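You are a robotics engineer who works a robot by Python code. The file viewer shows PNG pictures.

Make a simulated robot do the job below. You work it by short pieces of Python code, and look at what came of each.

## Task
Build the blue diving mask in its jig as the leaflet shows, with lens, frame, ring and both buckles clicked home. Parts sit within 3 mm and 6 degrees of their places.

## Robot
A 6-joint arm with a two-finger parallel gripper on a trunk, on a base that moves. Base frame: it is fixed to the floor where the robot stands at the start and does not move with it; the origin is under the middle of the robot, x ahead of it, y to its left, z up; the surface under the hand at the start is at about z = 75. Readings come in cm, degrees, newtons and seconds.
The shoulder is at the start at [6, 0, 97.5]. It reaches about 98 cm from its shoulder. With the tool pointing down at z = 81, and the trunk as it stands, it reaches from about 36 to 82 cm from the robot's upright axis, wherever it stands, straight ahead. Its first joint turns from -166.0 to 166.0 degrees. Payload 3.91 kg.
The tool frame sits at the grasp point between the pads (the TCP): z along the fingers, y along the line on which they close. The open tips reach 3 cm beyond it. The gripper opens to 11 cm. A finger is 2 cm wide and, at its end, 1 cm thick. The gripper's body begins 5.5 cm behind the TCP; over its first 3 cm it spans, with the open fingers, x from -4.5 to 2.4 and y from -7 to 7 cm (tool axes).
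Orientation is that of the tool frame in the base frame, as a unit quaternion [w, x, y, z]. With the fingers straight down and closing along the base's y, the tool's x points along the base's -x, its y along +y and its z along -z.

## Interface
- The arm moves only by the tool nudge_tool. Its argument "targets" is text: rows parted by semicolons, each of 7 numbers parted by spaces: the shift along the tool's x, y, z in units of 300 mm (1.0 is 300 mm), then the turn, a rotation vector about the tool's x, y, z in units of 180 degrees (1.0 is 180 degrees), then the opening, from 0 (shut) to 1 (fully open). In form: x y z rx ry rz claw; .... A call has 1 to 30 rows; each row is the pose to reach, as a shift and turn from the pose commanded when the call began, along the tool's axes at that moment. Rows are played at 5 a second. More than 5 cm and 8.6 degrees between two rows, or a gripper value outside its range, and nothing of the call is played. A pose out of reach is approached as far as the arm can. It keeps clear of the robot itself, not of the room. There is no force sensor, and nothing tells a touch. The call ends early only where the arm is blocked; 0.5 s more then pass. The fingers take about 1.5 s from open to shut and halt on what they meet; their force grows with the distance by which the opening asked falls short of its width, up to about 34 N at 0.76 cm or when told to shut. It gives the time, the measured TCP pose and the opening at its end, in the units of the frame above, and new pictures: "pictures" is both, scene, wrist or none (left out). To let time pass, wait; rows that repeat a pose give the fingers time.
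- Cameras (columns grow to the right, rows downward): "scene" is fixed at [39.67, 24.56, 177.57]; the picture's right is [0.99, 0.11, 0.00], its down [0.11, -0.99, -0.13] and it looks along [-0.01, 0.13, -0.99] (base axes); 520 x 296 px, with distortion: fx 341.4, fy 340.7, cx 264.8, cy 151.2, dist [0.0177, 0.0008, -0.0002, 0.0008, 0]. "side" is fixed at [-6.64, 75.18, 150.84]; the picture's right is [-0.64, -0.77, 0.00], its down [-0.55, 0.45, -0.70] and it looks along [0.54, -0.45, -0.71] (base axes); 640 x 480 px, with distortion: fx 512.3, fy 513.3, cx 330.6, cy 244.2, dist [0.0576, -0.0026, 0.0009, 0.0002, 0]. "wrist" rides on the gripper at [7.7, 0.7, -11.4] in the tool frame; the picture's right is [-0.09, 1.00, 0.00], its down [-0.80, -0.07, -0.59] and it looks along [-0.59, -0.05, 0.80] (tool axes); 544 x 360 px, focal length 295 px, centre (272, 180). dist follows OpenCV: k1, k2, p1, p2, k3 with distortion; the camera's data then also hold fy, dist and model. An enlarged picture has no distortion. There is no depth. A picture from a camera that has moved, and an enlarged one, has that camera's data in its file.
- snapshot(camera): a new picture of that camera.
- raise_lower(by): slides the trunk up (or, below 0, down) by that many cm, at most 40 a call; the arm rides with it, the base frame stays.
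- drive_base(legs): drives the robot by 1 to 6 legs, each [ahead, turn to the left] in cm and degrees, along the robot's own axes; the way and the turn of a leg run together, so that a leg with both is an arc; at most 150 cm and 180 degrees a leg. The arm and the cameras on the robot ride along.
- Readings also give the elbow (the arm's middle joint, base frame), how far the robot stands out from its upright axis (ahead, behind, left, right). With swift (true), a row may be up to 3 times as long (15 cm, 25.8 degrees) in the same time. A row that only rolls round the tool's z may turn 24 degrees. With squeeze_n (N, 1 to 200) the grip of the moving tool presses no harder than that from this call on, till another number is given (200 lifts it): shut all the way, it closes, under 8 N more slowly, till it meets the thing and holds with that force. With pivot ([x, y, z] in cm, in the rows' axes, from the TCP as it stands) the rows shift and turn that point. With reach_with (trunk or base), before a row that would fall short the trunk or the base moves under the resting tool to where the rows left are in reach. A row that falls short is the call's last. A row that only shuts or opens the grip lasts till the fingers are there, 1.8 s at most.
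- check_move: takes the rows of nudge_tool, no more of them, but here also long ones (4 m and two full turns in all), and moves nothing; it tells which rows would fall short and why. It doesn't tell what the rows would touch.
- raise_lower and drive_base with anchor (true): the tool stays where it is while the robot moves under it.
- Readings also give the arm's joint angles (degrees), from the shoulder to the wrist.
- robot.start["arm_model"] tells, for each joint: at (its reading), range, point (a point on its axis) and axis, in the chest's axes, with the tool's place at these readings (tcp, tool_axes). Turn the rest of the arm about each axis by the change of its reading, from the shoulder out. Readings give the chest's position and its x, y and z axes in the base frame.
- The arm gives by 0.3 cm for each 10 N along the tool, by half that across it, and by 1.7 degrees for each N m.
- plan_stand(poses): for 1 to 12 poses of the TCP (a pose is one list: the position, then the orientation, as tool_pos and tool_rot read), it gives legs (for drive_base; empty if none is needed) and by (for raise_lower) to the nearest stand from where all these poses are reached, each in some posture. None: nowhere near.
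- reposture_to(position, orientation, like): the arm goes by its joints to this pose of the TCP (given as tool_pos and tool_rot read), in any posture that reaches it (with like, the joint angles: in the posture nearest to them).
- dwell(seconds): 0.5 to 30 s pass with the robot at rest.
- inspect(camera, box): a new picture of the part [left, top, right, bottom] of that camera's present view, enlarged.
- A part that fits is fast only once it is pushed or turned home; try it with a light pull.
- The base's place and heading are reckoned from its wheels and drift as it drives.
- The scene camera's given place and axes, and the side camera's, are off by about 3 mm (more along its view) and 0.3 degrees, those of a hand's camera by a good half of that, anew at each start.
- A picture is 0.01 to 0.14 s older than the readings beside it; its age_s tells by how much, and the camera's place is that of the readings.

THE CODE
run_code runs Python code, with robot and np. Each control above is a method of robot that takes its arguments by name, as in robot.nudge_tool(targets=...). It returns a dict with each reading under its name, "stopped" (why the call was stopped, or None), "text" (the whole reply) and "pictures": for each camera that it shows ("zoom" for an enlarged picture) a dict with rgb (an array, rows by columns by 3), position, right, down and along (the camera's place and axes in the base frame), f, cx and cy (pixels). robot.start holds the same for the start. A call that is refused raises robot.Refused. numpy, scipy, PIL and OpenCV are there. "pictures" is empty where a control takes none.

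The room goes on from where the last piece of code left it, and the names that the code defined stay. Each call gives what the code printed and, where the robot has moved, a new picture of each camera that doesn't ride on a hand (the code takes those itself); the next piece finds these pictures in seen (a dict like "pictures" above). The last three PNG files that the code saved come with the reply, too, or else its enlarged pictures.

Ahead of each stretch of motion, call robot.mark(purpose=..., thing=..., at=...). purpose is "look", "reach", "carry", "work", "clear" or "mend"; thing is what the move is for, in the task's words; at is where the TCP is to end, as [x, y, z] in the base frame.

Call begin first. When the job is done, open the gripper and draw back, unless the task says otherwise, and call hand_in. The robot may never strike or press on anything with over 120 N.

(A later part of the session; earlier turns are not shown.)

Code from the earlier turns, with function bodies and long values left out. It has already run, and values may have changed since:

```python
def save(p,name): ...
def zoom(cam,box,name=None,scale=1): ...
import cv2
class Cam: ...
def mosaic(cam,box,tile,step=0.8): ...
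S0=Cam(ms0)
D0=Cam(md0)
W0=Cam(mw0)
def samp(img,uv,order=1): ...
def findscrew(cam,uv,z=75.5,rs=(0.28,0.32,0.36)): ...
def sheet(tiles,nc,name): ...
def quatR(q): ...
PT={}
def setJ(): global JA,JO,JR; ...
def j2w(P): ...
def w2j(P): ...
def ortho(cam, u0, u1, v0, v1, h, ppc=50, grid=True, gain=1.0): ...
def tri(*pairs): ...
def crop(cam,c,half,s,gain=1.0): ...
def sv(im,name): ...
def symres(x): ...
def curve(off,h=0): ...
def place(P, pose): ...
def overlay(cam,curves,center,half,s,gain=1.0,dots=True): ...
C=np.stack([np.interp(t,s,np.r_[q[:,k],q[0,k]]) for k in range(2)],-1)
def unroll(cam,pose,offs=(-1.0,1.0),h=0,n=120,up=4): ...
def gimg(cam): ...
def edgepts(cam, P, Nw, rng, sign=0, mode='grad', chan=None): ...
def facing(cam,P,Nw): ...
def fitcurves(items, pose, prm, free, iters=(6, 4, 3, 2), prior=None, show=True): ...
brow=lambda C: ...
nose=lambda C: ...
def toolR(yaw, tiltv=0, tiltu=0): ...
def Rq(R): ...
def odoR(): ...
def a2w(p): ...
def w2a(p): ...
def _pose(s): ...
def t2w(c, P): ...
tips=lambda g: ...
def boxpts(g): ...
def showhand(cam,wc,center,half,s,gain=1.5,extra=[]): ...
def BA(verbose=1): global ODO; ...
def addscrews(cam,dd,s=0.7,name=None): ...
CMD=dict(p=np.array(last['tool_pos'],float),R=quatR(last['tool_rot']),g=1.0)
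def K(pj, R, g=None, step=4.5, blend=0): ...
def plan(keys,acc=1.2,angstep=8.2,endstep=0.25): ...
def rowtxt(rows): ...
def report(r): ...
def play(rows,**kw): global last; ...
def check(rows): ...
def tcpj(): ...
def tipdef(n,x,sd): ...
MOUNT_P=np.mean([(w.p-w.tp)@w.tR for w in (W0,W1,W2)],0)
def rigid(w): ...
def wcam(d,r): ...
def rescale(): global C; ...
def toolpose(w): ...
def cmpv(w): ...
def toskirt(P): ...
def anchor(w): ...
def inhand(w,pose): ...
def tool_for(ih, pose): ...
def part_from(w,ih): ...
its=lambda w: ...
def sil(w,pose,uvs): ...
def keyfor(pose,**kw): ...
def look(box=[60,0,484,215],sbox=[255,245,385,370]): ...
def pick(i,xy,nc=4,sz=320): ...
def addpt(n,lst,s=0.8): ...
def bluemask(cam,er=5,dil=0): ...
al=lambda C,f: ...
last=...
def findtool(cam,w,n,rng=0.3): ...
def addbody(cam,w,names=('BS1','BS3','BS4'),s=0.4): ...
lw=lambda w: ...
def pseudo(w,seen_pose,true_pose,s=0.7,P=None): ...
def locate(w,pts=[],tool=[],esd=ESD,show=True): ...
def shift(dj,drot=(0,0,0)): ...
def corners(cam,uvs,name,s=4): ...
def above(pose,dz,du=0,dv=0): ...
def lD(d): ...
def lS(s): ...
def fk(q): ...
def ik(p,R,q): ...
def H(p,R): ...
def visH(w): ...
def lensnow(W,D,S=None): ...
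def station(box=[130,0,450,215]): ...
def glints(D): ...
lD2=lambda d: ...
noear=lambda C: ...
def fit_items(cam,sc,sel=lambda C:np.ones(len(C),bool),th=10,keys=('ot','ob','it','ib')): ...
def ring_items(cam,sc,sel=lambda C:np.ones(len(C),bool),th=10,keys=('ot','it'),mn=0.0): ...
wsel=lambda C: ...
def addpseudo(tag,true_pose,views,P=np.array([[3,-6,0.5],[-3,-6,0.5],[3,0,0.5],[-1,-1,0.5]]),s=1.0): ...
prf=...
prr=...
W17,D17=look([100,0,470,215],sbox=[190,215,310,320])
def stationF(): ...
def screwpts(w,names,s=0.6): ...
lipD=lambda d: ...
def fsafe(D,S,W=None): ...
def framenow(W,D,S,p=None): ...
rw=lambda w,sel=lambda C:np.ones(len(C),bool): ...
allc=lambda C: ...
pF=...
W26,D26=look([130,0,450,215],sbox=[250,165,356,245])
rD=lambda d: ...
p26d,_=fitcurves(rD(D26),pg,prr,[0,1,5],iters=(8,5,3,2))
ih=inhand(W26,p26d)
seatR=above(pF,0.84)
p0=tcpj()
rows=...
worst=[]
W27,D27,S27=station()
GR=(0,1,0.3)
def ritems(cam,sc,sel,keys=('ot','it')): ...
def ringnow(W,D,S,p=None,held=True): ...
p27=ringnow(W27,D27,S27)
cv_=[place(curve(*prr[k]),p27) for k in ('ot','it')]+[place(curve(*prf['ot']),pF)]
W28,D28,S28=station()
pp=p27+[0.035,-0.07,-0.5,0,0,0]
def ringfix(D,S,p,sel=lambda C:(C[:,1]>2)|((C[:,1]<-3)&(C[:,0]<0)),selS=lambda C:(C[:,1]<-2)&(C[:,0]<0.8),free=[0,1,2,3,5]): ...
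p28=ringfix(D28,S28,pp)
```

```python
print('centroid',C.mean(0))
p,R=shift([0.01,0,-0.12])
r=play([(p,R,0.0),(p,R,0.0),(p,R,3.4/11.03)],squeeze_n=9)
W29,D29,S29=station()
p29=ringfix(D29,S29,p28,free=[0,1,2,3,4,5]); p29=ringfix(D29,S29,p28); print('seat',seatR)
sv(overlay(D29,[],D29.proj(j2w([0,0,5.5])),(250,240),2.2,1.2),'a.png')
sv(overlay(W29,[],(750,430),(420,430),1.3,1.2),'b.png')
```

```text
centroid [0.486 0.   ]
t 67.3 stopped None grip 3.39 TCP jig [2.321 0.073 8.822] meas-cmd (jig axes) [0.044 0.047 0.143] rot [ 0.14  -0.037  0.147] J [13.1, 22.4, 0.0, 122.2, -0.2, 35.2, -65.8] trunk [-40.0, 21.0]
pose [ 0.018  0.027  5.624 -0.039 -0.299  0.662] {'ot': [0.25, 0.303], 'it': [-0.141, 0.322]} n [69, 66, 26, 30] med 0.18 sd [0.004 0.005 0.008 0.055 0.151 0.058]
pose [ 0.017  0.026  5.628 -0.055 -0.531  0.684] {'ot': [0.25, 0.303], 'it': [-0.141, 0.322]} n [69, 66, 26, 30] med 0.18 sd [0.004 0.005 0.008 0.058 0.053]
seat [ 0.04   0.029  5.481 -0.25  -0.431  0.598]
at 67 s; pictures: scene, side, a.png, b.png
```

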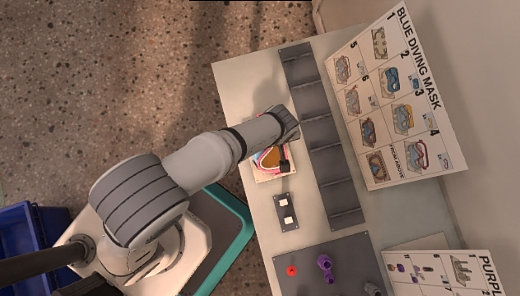

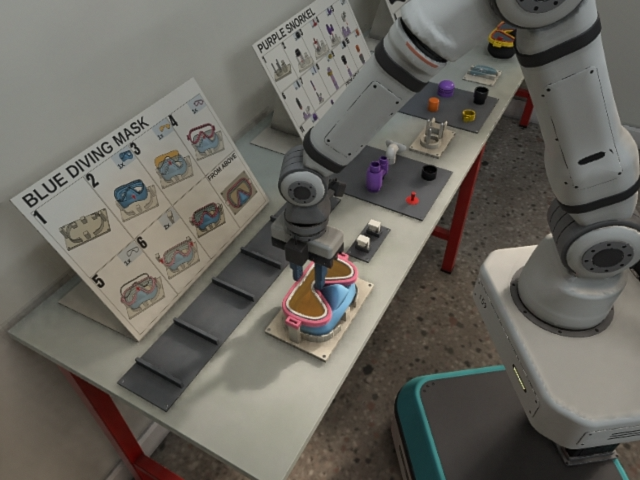

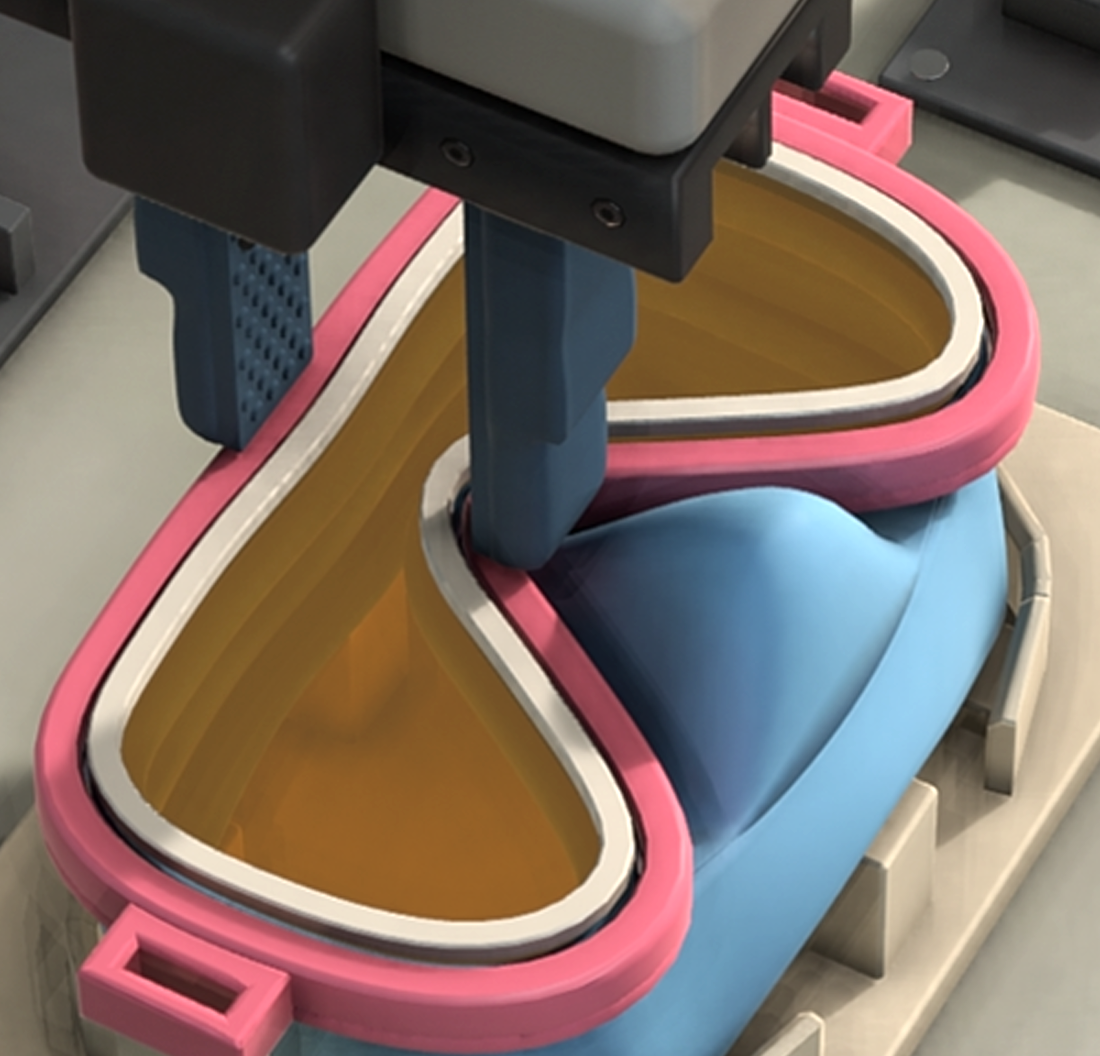

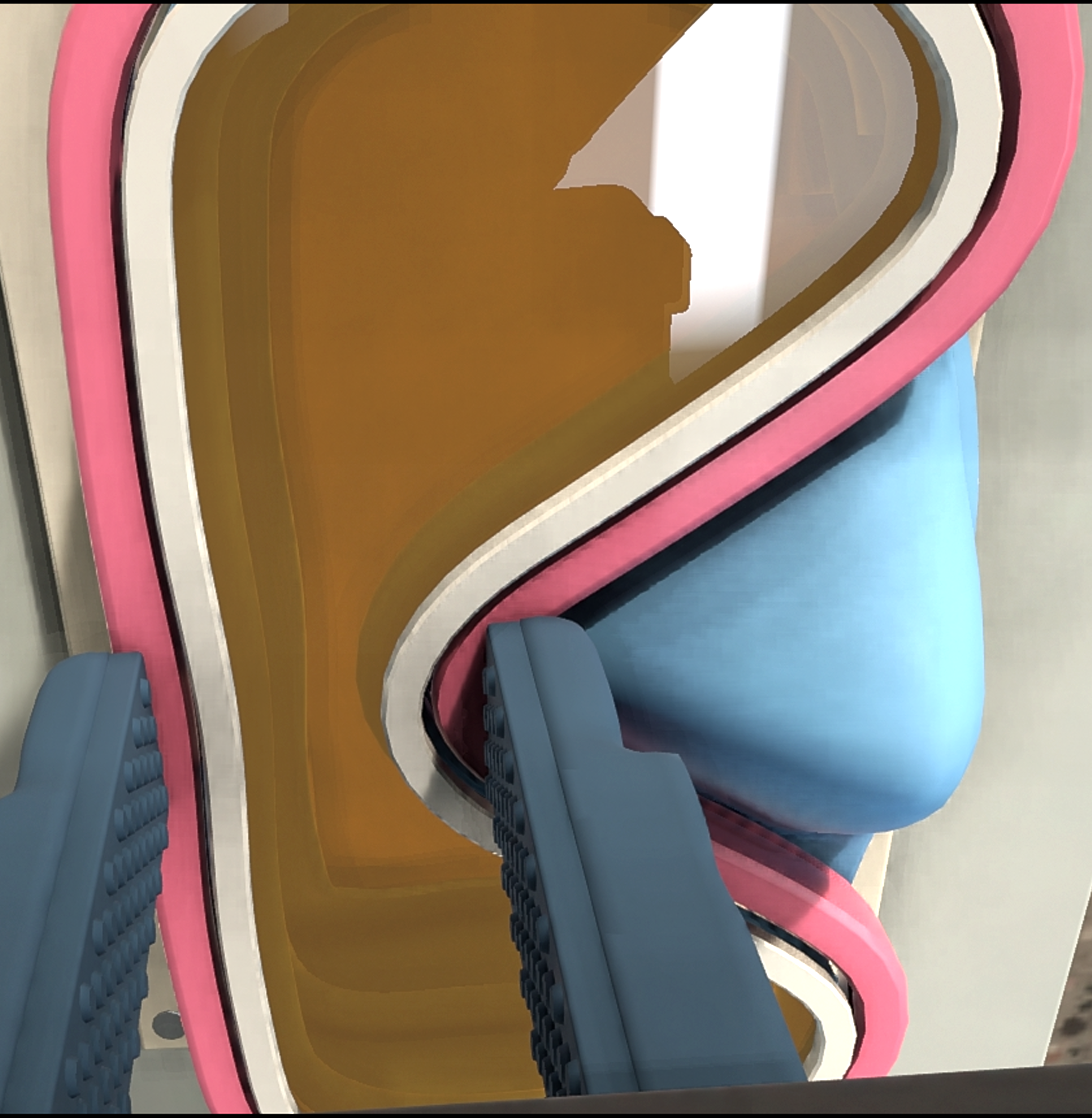

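```python
p0=tcpj(); Rp=toolR(-90+0.5,-0.35,-0.15)
robot.mark(purpose='work',thing='ring',at=[float(a) for a in w2a(j2w([0.3,0.0,8.75]))])
rows=plan([K(p0+[0,0,0.8],odoR()@CMD['R'],g=3.4/11.03,step=0.8),K([2.0,0,10.3],toolR(-14),g=3.4/11.03,blend=0.6),K([0.5,0.0,10.3],toolR(-80),g=2.5/11.03,blend=0.5),K([0.3,0.0,9.3],Rp,g=2.5/11.03,step=0.8),K([0.3,0.0,7.9],Rp,g=2.5/11.03,step=0.3)])
check(rows)
r=play(rows,squeeze_n=200)
W30,D30,S30=station([60,0,484,215])
sel2=lambda C:(C[:,1]>4.5)|((C[:,1]<-3.5)&(C[:,0]<1.5))|((C[:,1]>3)&(C[:,0]<0))
selS2=lambda C:(C[:,1]<-4.5)
ringfix(D29,S29,p29,sel2,lambda C:(C[:,1]<-4.5)&(C[:,0]<0.8)); p30=ringfix(D30,S30,p29-[0,0,.12,0,0,0],sel2,lambda C:(C[:,1]<-4.5)&(C[:,0]<0.8))
sv(overlay(D30,[],D30.proj(j2w([0,0,5.5])),(250,240),2.2,1.2),'a.png'); sv(W30.rgb,'b.png')
```

```text
20 rows; every row is in reach
t 71.7 stopped None grip 2.52 TCP jig [0.268 0.135 8.872] meas-cmd (jig axes) [-0.032  0.135  0.972] rot [ 0.137 -0.344  0.023] J [11.9, 20.6, 0.0, 125.5, -0.6, 33.3, 26.0] trunk [-40.0, 21.0]
pose [ 0.003  0.04   5.647  0.012 -0.531  0.649] {'ot': [0.25, 0.303], 'it': [-0.141, 0.322]} n [47, 61, 2, 30] med 0.17 sd [0.006 0.006 0.01  0.053 0.053]
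pose [-0.02   0.006  5.509 -0.    -0.531  0.62 ] {'ot': [0.25, 0.303], 'it': [-0.141, 0.322]} n [52, 61, 2, 30] med 0.17 sd [0.006 0.006 0.01  0.049 0.05 ]
at 72 s; pictures: scene, side, a.png, b.png
```

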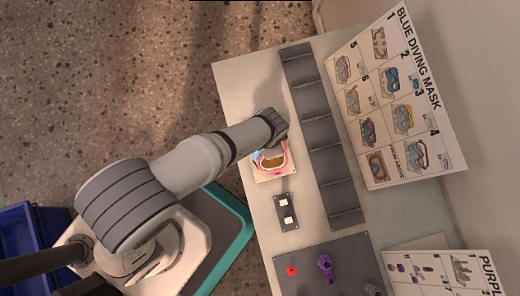

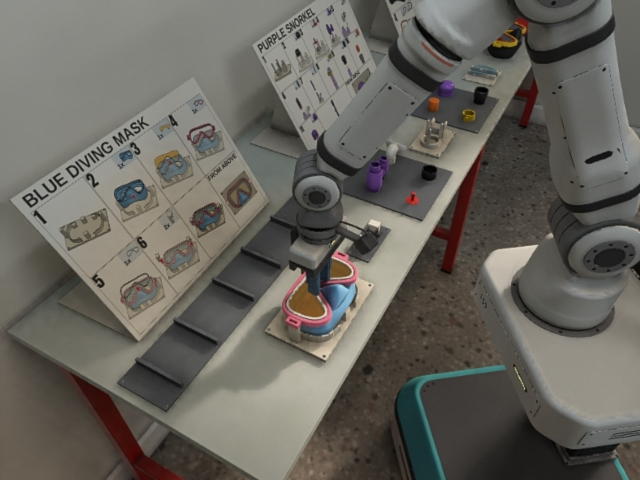

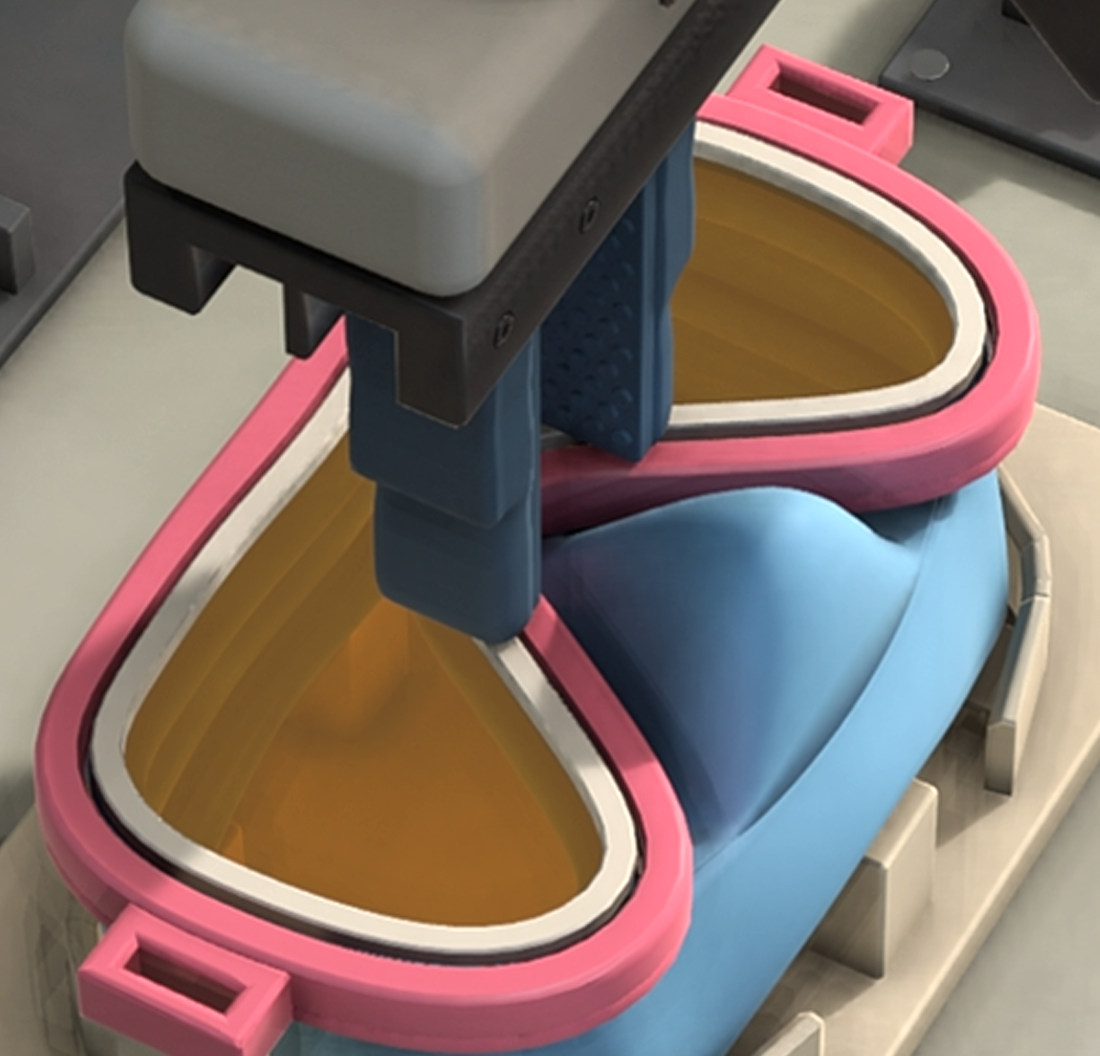

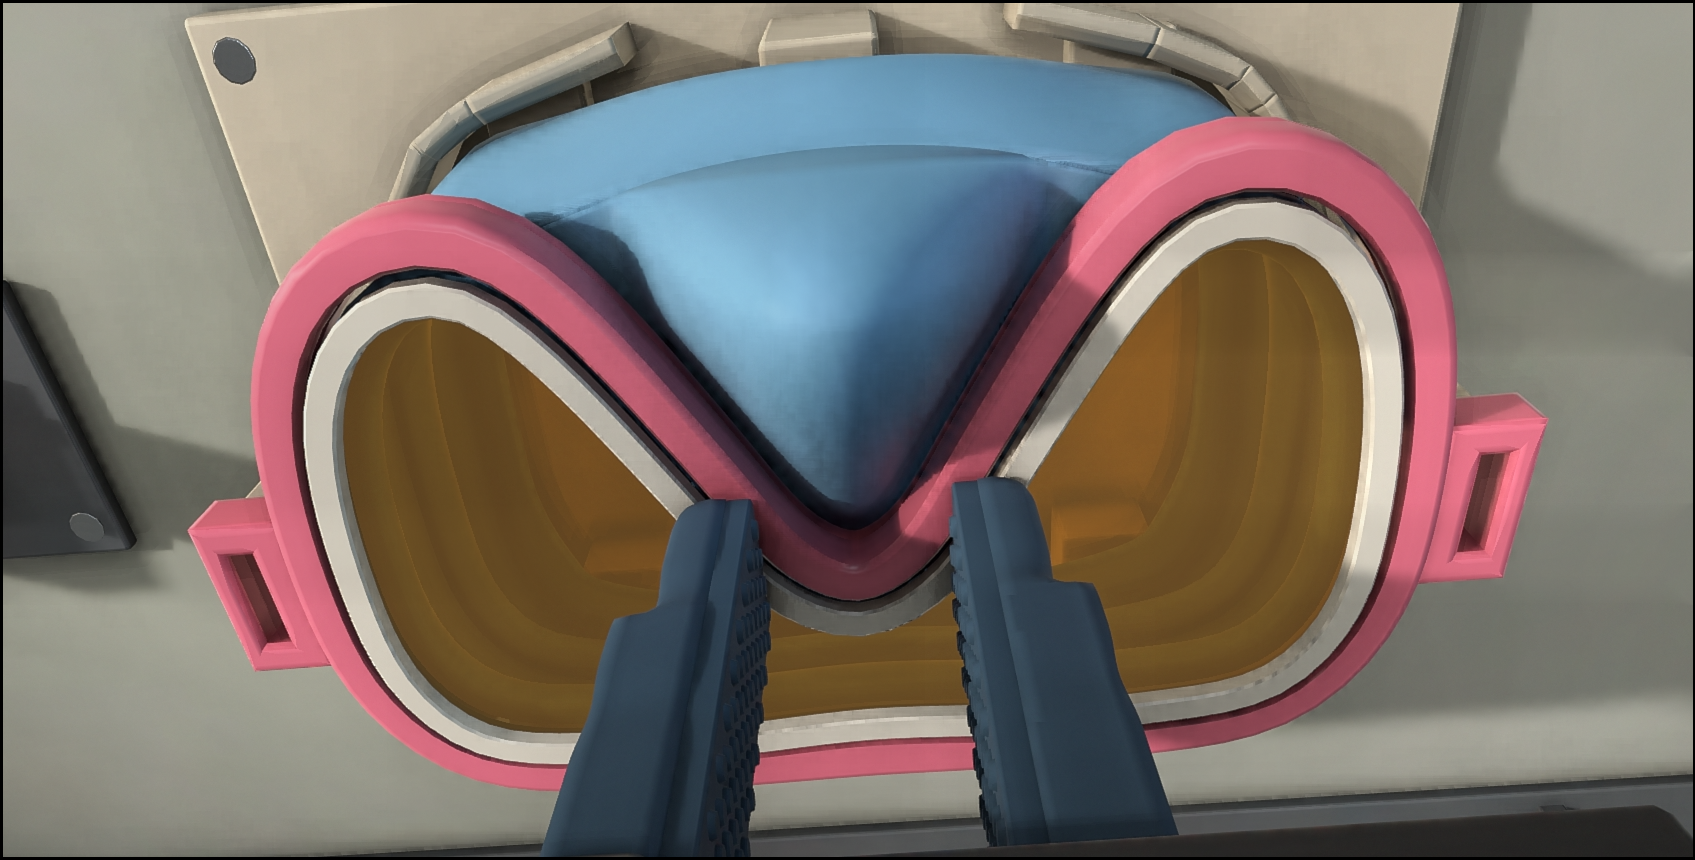

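```python
t=[];CC={}
for cam,s in ((S0,7),(D0,5),(W0,3.6)):
    c=np.round(cam.proj(j2w([0,-17.1,1.7]))); im,M=crop(cam,c,(300/s,300/s),s,1.25 if cam is not S0 else 0.9); t.append(cv2.resize(im,(600,600))); CC[len(t)-1]=(cam,c,s)
sheet(t,3,'a.png')
# ears, rectified at the height of their top
locate(W30,screwpts(W30,('J4','B2')),addbody(D30,W30,('BP3','BP4')))
sv(np.vstack([np.hstack([ortho(c_,-1.5,2.5,7,10.5,5.6,110),ortho(c_,-1.5,2.5,-10.5,-7,5.6,110)]) for c_ in (W30,D30)]),'b.png')
sv(ortho(W17,14.0,18.2,7.2,10.2,1.97,220),'c.png')
```

```text
res [ 0.4 -0.3 -0.1  0.2 -0.3  0.5]
vis [0.262 0.118 8.916] read [ 0.006  0.017 -0.044] [-0.08  0.01  0.07] cam [ 0.174  0.013 -0.091] [-0.12  0.01 -0.03] cmd [ 0.038 -0.118 -1.016] [-0.21  0.36  0.05]
at 72 s; pictures: a.png, b.png, c.png
```

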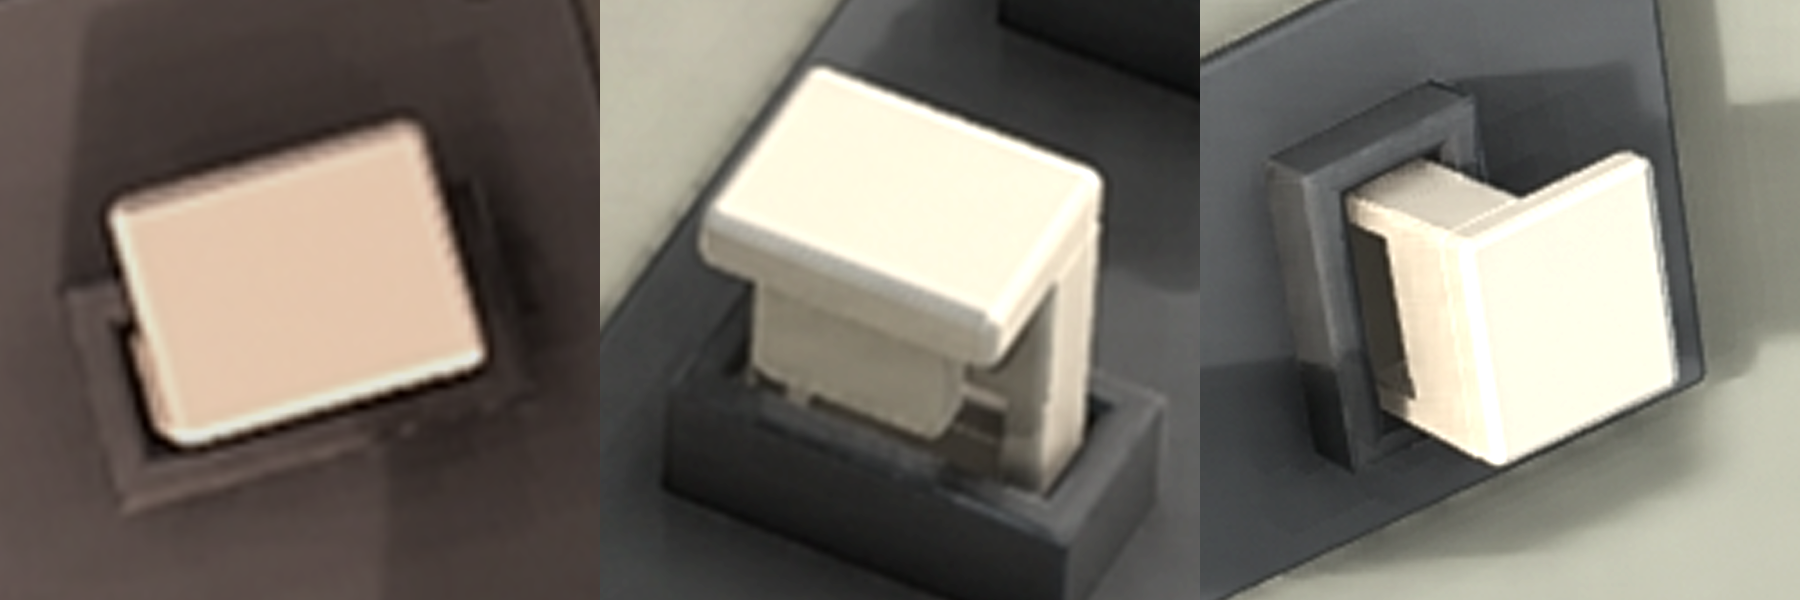

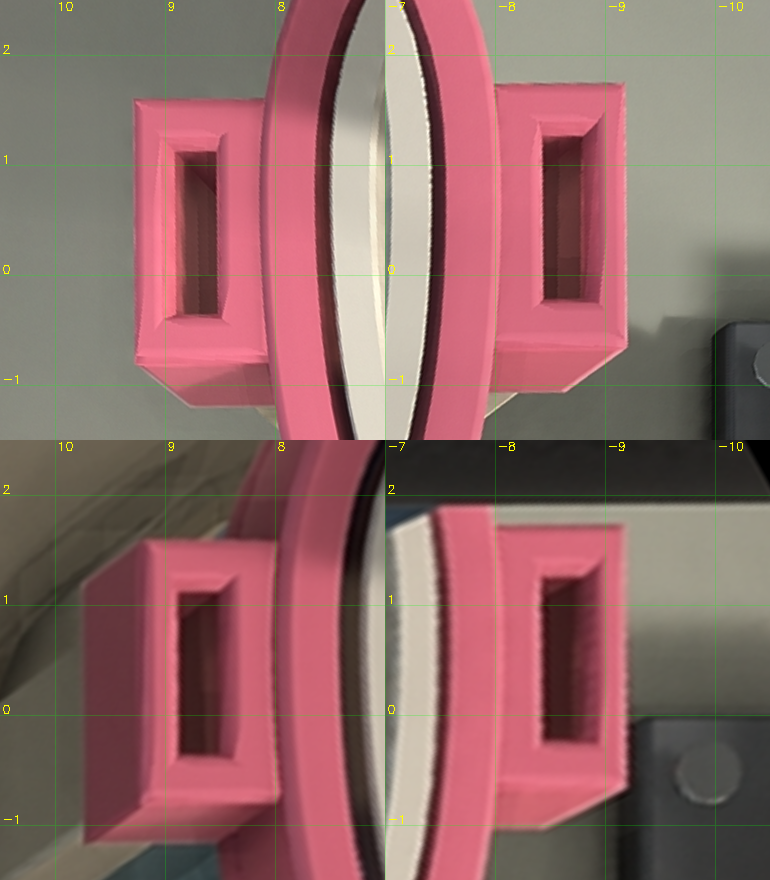

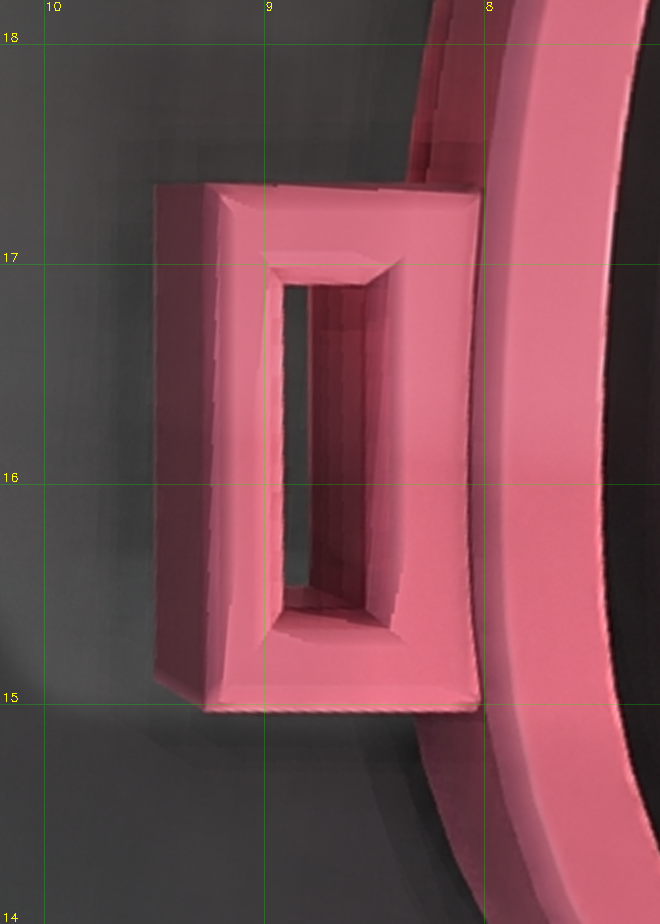

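```python
gb=np.array([-0.04,-17.2,5.47]); Rb=toolR(-180)
rows=plan([K([0.3,-0.3,10.3],toolR(-92),g=2.5/11.03,step=1.5,blend=0.8),K([0.2,-14.5,10.5],toolR(-158),g=4/11.03,blend=2.5),K(gb+[0,0,1.6],Rb,g=4/11.03,step=1.3)])
check(rows)
robot.mark(purpose='reach',thing='first buckle',at=[float(a) for a in w2a(j2w(gb))])
r=play(rows)
W31=wcam(mosaic('wrist',[190,40,372,190],(91,60)),last); D31=Cam(mosaic('side',[320,160,426,270],(106,80)))
S31=Cam(mosaic('scene',[225,105,311,192],(86,49))); D31j=Cam(mosaic('side',[262,240,380,365],(106,80)))
sv(W31.rgb,'a.png'); sv(cv2.resize(D31.rgb,None,fx=1.5,fy=1.5,interpolation=cv2.INTER_CUBIC),'b.png')
selS=lambda C:C[:,1]>0
pF2,_=fitcurves(fit_items(D31j,1.5,allc,keys=('ot',))+fit_items(S31,1,selS,keys=('ot',)),pF,prf,[0,1,2,3,5],iters=(4,3,2))
p31=ringfix(D31j,S31,p30,allc,selS)
sv(overlay(D31j,[],D31j.proj(j2w([0,0,5.5])),(250,260),2.2,1.2),'c.png')
```

```text
16 rows; every row is in reach
t 75.4 stopped None grip 3.96 TCP jig [ -0.093 -17.137   7.062] meas-cmd (jig axes) [-0.053  0.063 -0.008] rot [ 0.159 -0.029  0.04 ] J [36.7, 18.6, 0.0, 133.6, 0.3, 27.8, 90.8] trunk [-40.0, 21.0]
pose [ 0.009 -0.015  4.608 -0.086 -0.431  0.392] {'ot': [0.972, 1.026], 'ob': [0.998, 0.058], 'it': [0.377, 1.067], 'ib': [0.392, 0.034]} n [112, 51] med 0.26 sd [0.008 0.01  0.015 0.124 0.096]
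pose [-0.012 -0.009  5.53   0.014 -0.531  0.597] {'ot': [0.25, 0.303], 'it': [-0.141, 0.322]} n [143, 97, 78, 42] med 0.17 sd [0.003 0.004 0.006 0.041 0.041]
at 75 s; pictures: scene, side, a.png, b.png, c.png
```

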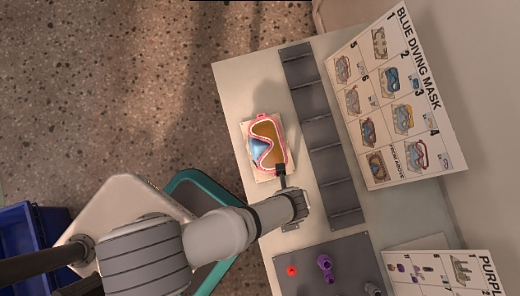

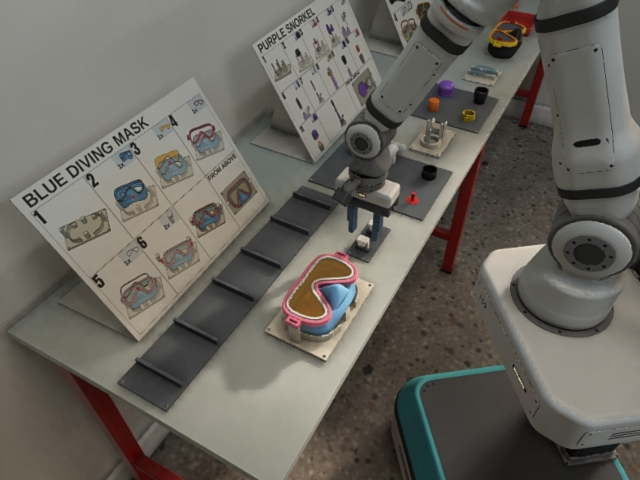

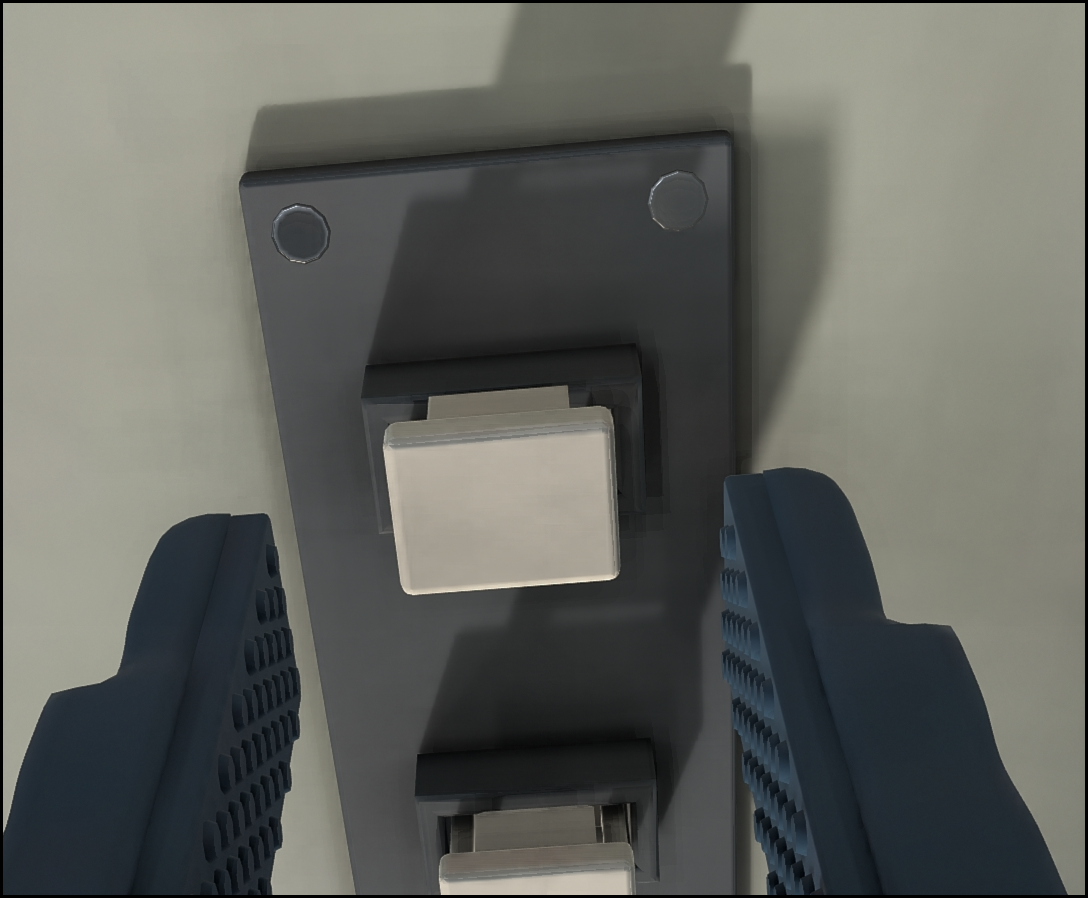

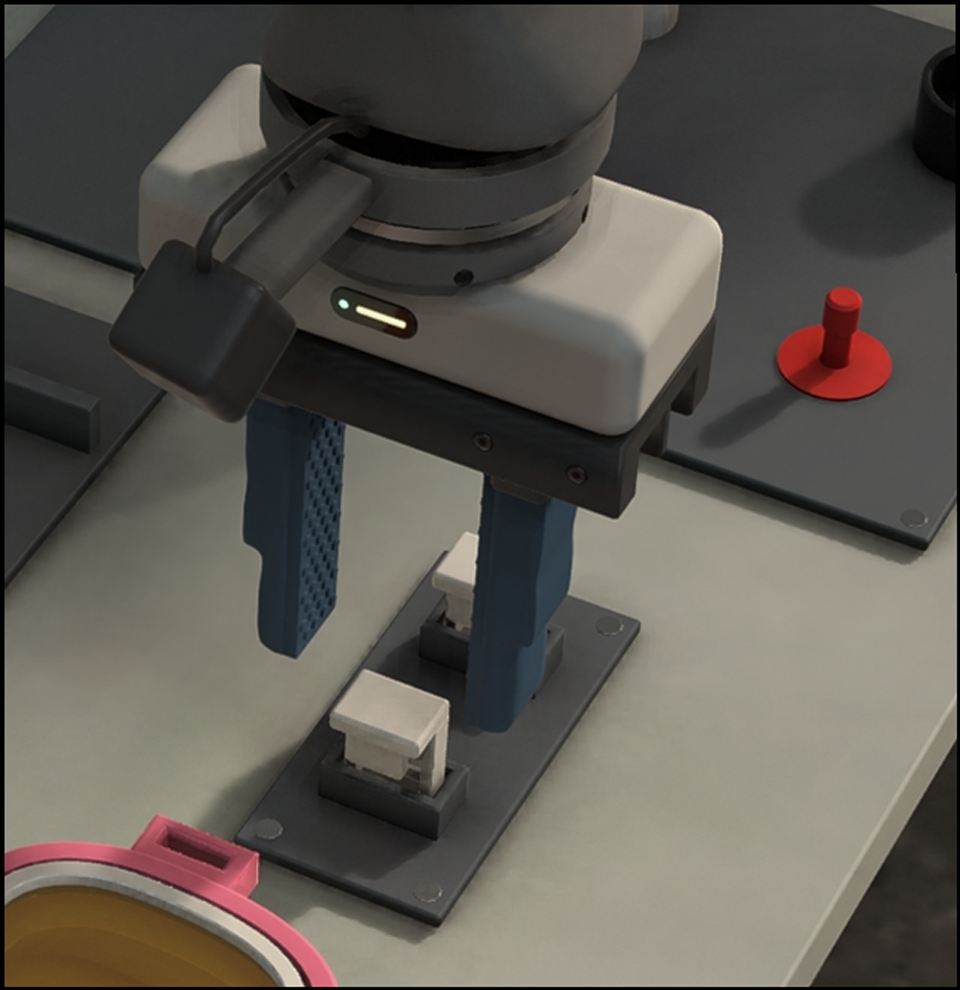

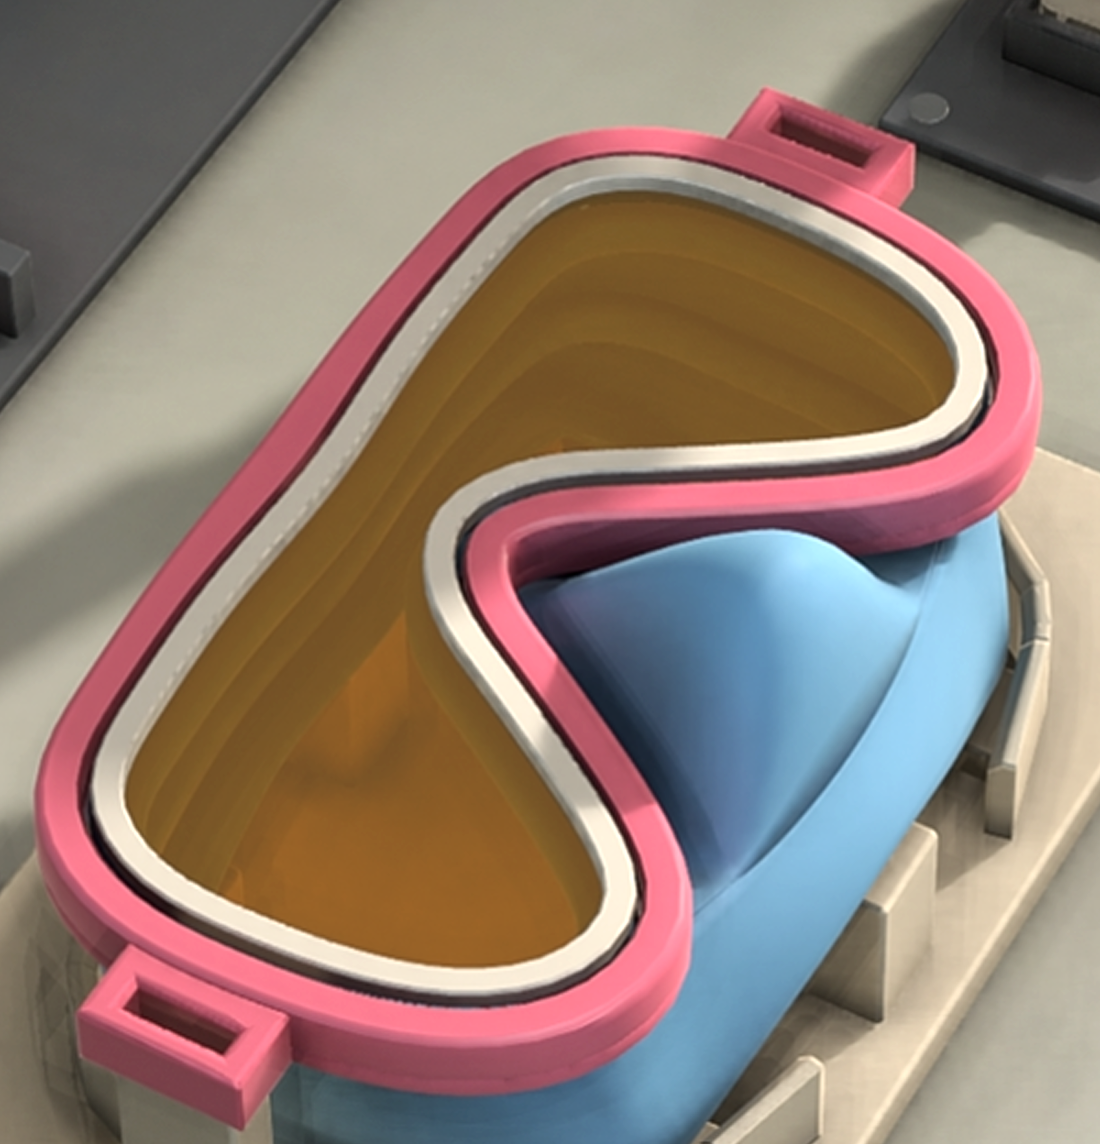

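```python
print(W31.f)
locate(W31,[(PT['B1'],np.array([301,234.]),1.0),(PT['B2'],np.array([678.5,200.5]),1.0)],addbody(D31,W31,('BP1','BP2','BP3')))
def rect(x0,x1,y0,y1,z): return np.array([[x0,y0,z],[x1,y0,z],[x1,y1,z],[x0,y1,z],[x0,y0,z]],float)
def boxw(x0,x1,y0,y1,z0,z1):
    a=rect(x0,x1,y0,y1,z0); b=rect(x0,x1,y0,y1,z1)
    return np.vstack([a,b,b[1],a[1],a[2],b[2],b[3],a[3]])
BM=dict(hx=1.09,hy=0.85,th=0.4,tx=0.67,t0=0.32,t1=0.6,tz=1.35,l1=-0.22,lz=3.2)
def bwire(pose,m=BM):
    return [place(w_,pose) for w_ in (boxw(-m['hx'],m['hx'],-m['hy'],m['hy'],0,-m['th']),boxw(-m['tx'],m['tx'],m['t0'],m['t1'],-m['th'],-m['tz']),boxw(-m['hx'],m['hx'],-m['hy'],m['l1'],-m['th'],-m['lz']))]
def bshow(cams,pose,name,extra=[],ctr=(0,0,-1),size=2.2):
    t=[]
    for cam in cams:
        P=j2w(place(np.array(ctr,float),pose)); pxcm=cam.f/((P-cam.pose()[0])@cam.pose()[1][2]); s=300/(size*pxcm)
        t.append(cv2.resize(overlay(cam,bwire(pose)+extra,cam.proj(P),(300/s,300/s),s,1.15 if cam.name!='scene' else 0.9,dots=False),(600,600)))
    sheet(t,min(len(t),2 if len(t)==4 else 3),name)
pb=np.array([-0.04,-16.95,2.87,0,0,0])
bshow([S0,D0,W0,W31],pb,'a.png')
```

```text
1763.6
res [ 0.6 -0.6 -0.3  0.2 -0.   0.1 -0.9 -0.2]
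vis [ -0.05  -17.203   6.979] read [-0.043  0.066  0.083] [-0.02  0.08 -0.09] cam [ 0.515 -0.199  0.065] [-0.07  0.08  0.08] cmd [0.01  0.003 0.091] [-0.18  0.11 -0.13]
at 75 s; pictures: a.png
```

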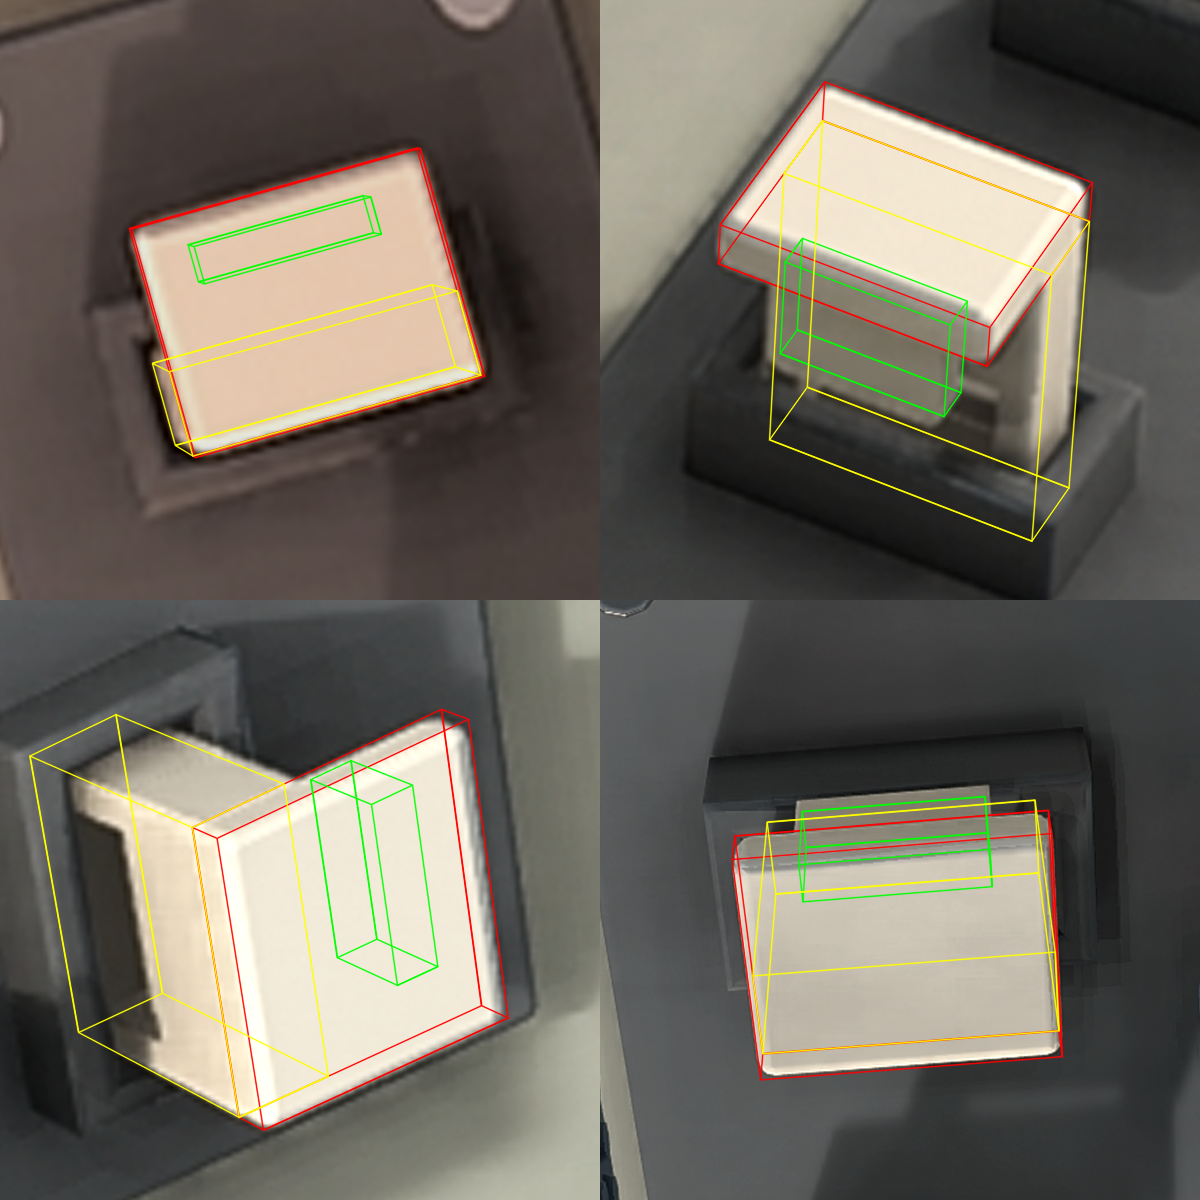

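```python
t=[];CC={}
for cam,s in ((D0,9),(D31,9)):
    c=np.round(cam.proj(j2w([-0.04,-16.6,1.8]))); im,M=crop(cam,c,(350/s,350/s),s,1.0); im=np.clip((im.astype(float)-30)*1.7,0,255).astype(np.uint8); t.append(cv2.resize(im,(700,700))); CC[len(t)-1]=(cam,c,s)
sheet(t,2,'a.png')
for uv in ((429,396),(568,385)):
    print([ (w2j(W31.atz(np.array(uv,float),JO[2]+2.87-z_))-pb[:3]).round(3).tolist() for z_ in (1.1,1.2,1.3,1.4)])
```

```text
[[-0.677, 0.787, -1.1], [-0.684, 0.747, -1.2], [-0.691, 0.707, -1.3], [-0.698, 0.667, -1.4]]
[[0.708, 0.783, -1.1], [0.709, 0.742, -1.2], [0.71, 0.702, -1.3], [0.712, 0.662, -1.4]]
at 75 s; pictures: a.png
```

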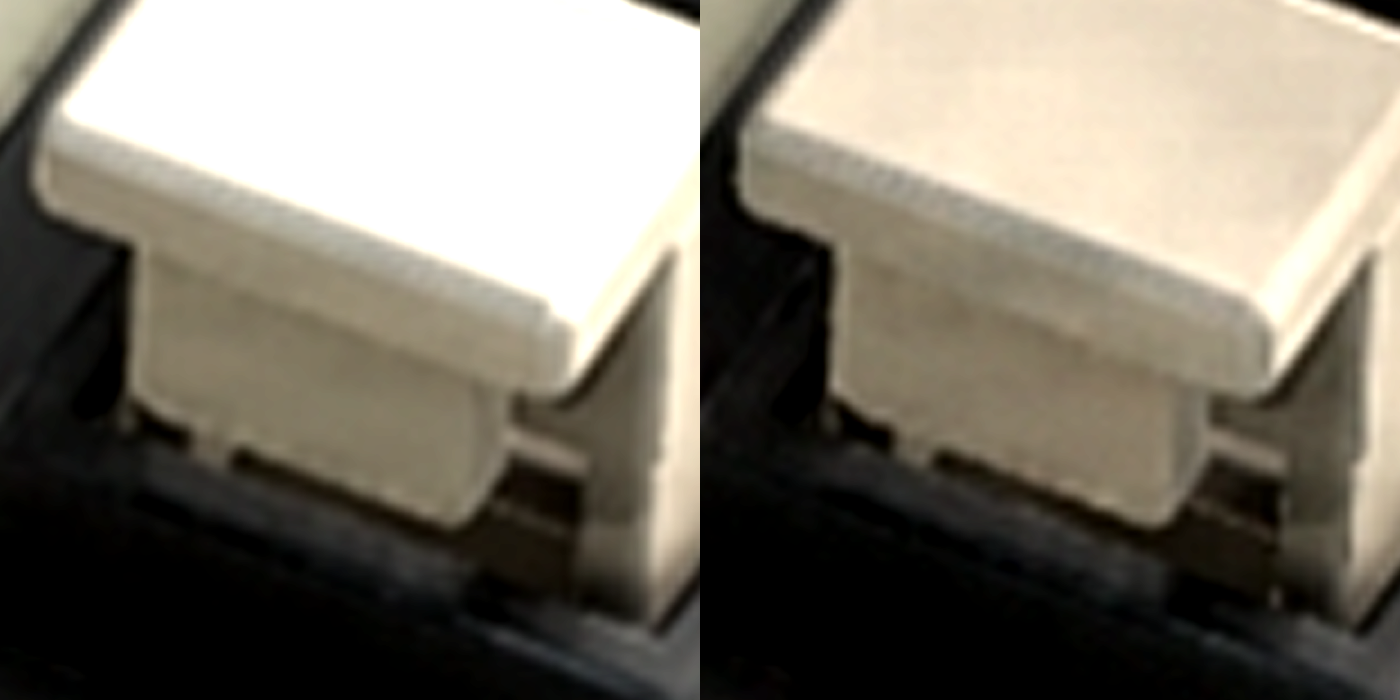

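```python
def atu(cam,uv,u):
    o=w2j(cam.pose()[0]); d=cam.ray(np.array(uv,float))@JR; return o+d*(u-o[0])/d[0]
for i,xy,u in ((1,(835,300),.7),(1,(834,400),.7),(1,(1170,450),-.68),(1,(1166,527),-.68),(1,(1208,430),-.68),(0,(135,300),.7),(0,(466,527),-.68),(0,(508,430),-.68),(0,(668,400),-1.09),(1,(1367,380),-1.09)):
    cam,uv=pick(i,xy,2,700); print(i,xy,(atu(cam,uv,pb[0]+u)-pb[:3]).round(3))
```

```text
1 (835, 300) [ 0.7    0.775 -0.773]
1 (834, 400) [ 0.7    0.735 -1.337]
1 (1170, 450) [-0.68   0.748 -0.913]
1 (1166, 527) [-0.68   0.738 -1.331]
1 (1208, 430) [-0.68   0.408 -1.11 ]
0 (135, 300) [ 0.7    0.757 -0.791]
0 (466, 527) [-0.68   0.728 -1.339]
0 (508, 430) [-0.68   0.399 -1.12 ]
0 (668, 400) [-1.09  -0.124 -1.226]
1 (1367, 380) [-1.09  -0.095 -1.092]
at 75 s; pictures: none, as the robot has not moved
```

```python
BM.update(hy=0.83,tx=0.695,t0=0.40,t1=0.73,tz=1.32,l1=-0.11)
rows=plan([K([-0.035,-17.05,5.58],toolR(-180.1,0.05,-0.1),g=3.0/11.03,step=0.6)])
r=play(rows,squeeze_n=200)
def bview(sbox):
    return wcam(mosaic('wrist',[190,40,372,190],(91,60)),last),Cam(mosaic('side',sbox,(106,80)))
W32,D32=bview([320,175,426,270])
def bscrews(w): 
    out=[]
    for n in ('B1','B2'):
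        best=None
        uv=w.proj(PT[n])
        if not(40<uv[0]<w.rgb.shape[1]-40 and 40<uv[1]<w.rgb.shape[0]-40): continue
        for du in (-25,0,25):
            for dv in (-25,0,25):
                q,r_,sc=findscrew(w,uv+[du,dv],PT[n][2],rs=(0.31,))
                if abs(r_-0.31)<0.03 and (best is None or sc>best[0]): best=(sc,q)
        out.append((PT[n],best[1],1.0))
    return out
def trust_read(w): # the camera's own place is the noisier one: start from the tool reading
    w.tp=w.tp_read.copy(); w.p=w.tp+w.tR@MOUNT_P; w.e[:]=0
trust_read(W32)
locate(W32,bscrews(W32),addbody(D32,W32,('BP1','BP2','BP3')),np.array([.1,.1,.1,.08,.08,.08]))
bshow([W32,D32],pb,'a.png',extra=[w2j(t2w(W32,a)) for a in boxpts(W32.gw)])
```

```text
t 76.5 stopped None grip 3.02 TCP jig [ -0.081 -17.056   5.452] meas-cmd (jig axes) [-0.046 -0.006 -0.128] rot [ 0.26  -0.077  0.14 ] J [36.5, 20.7, 0.0, 133.9, 0.2, 25.4, 91.1] trunk [-40.0, 21.0]
res [  4.8   8.3 -11.2 -38.4   0.   -0.2   0.2   0.5]
vis [  0.158 -17.602   4.931] read [-0.238  0.546  0.52 ] [ 0.02 -0.07 -0.22] cam [-0.004  0.445  0.619] [ 0.   -0.05 -0.03] cmd [-0.193  0.552  0.649] [-0.24  0.01 -0.36]
at 76 s; pictures: scene, side, a.png
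```

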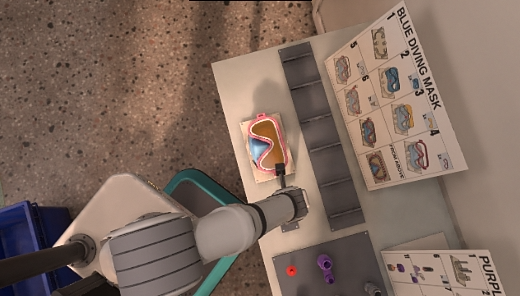

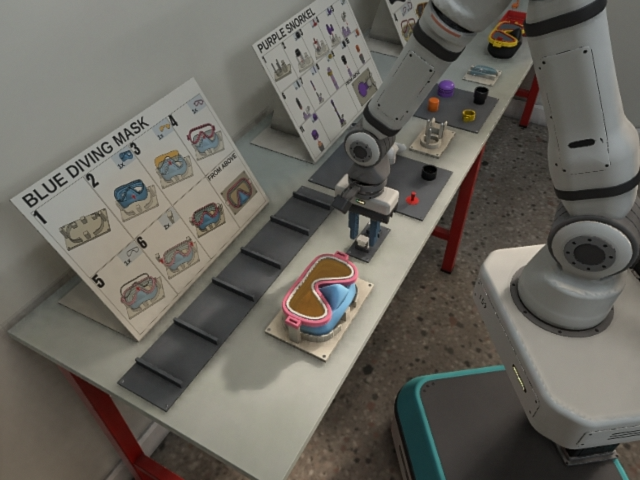

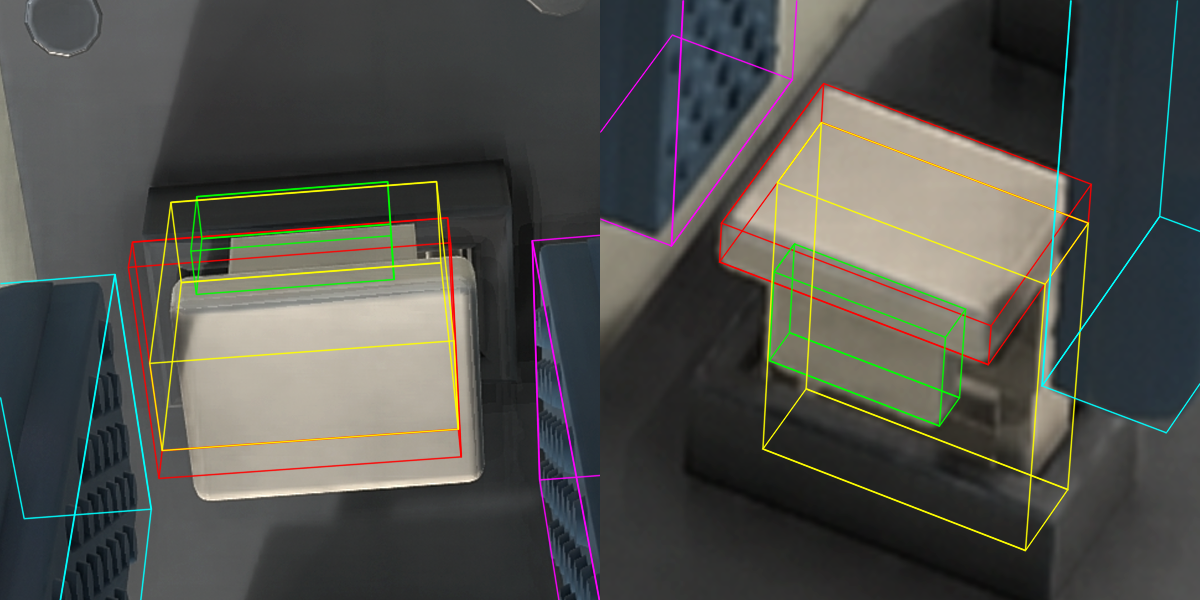

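```python
trust_read(W32); print(W32.proj(PT['B1']),W32.proj(PT['B2']))
sv(W32.rgb,'a.png')
```

```text
[294.67  295.544] [696.168 261.715]
at 76 s; pictures: a.png
```

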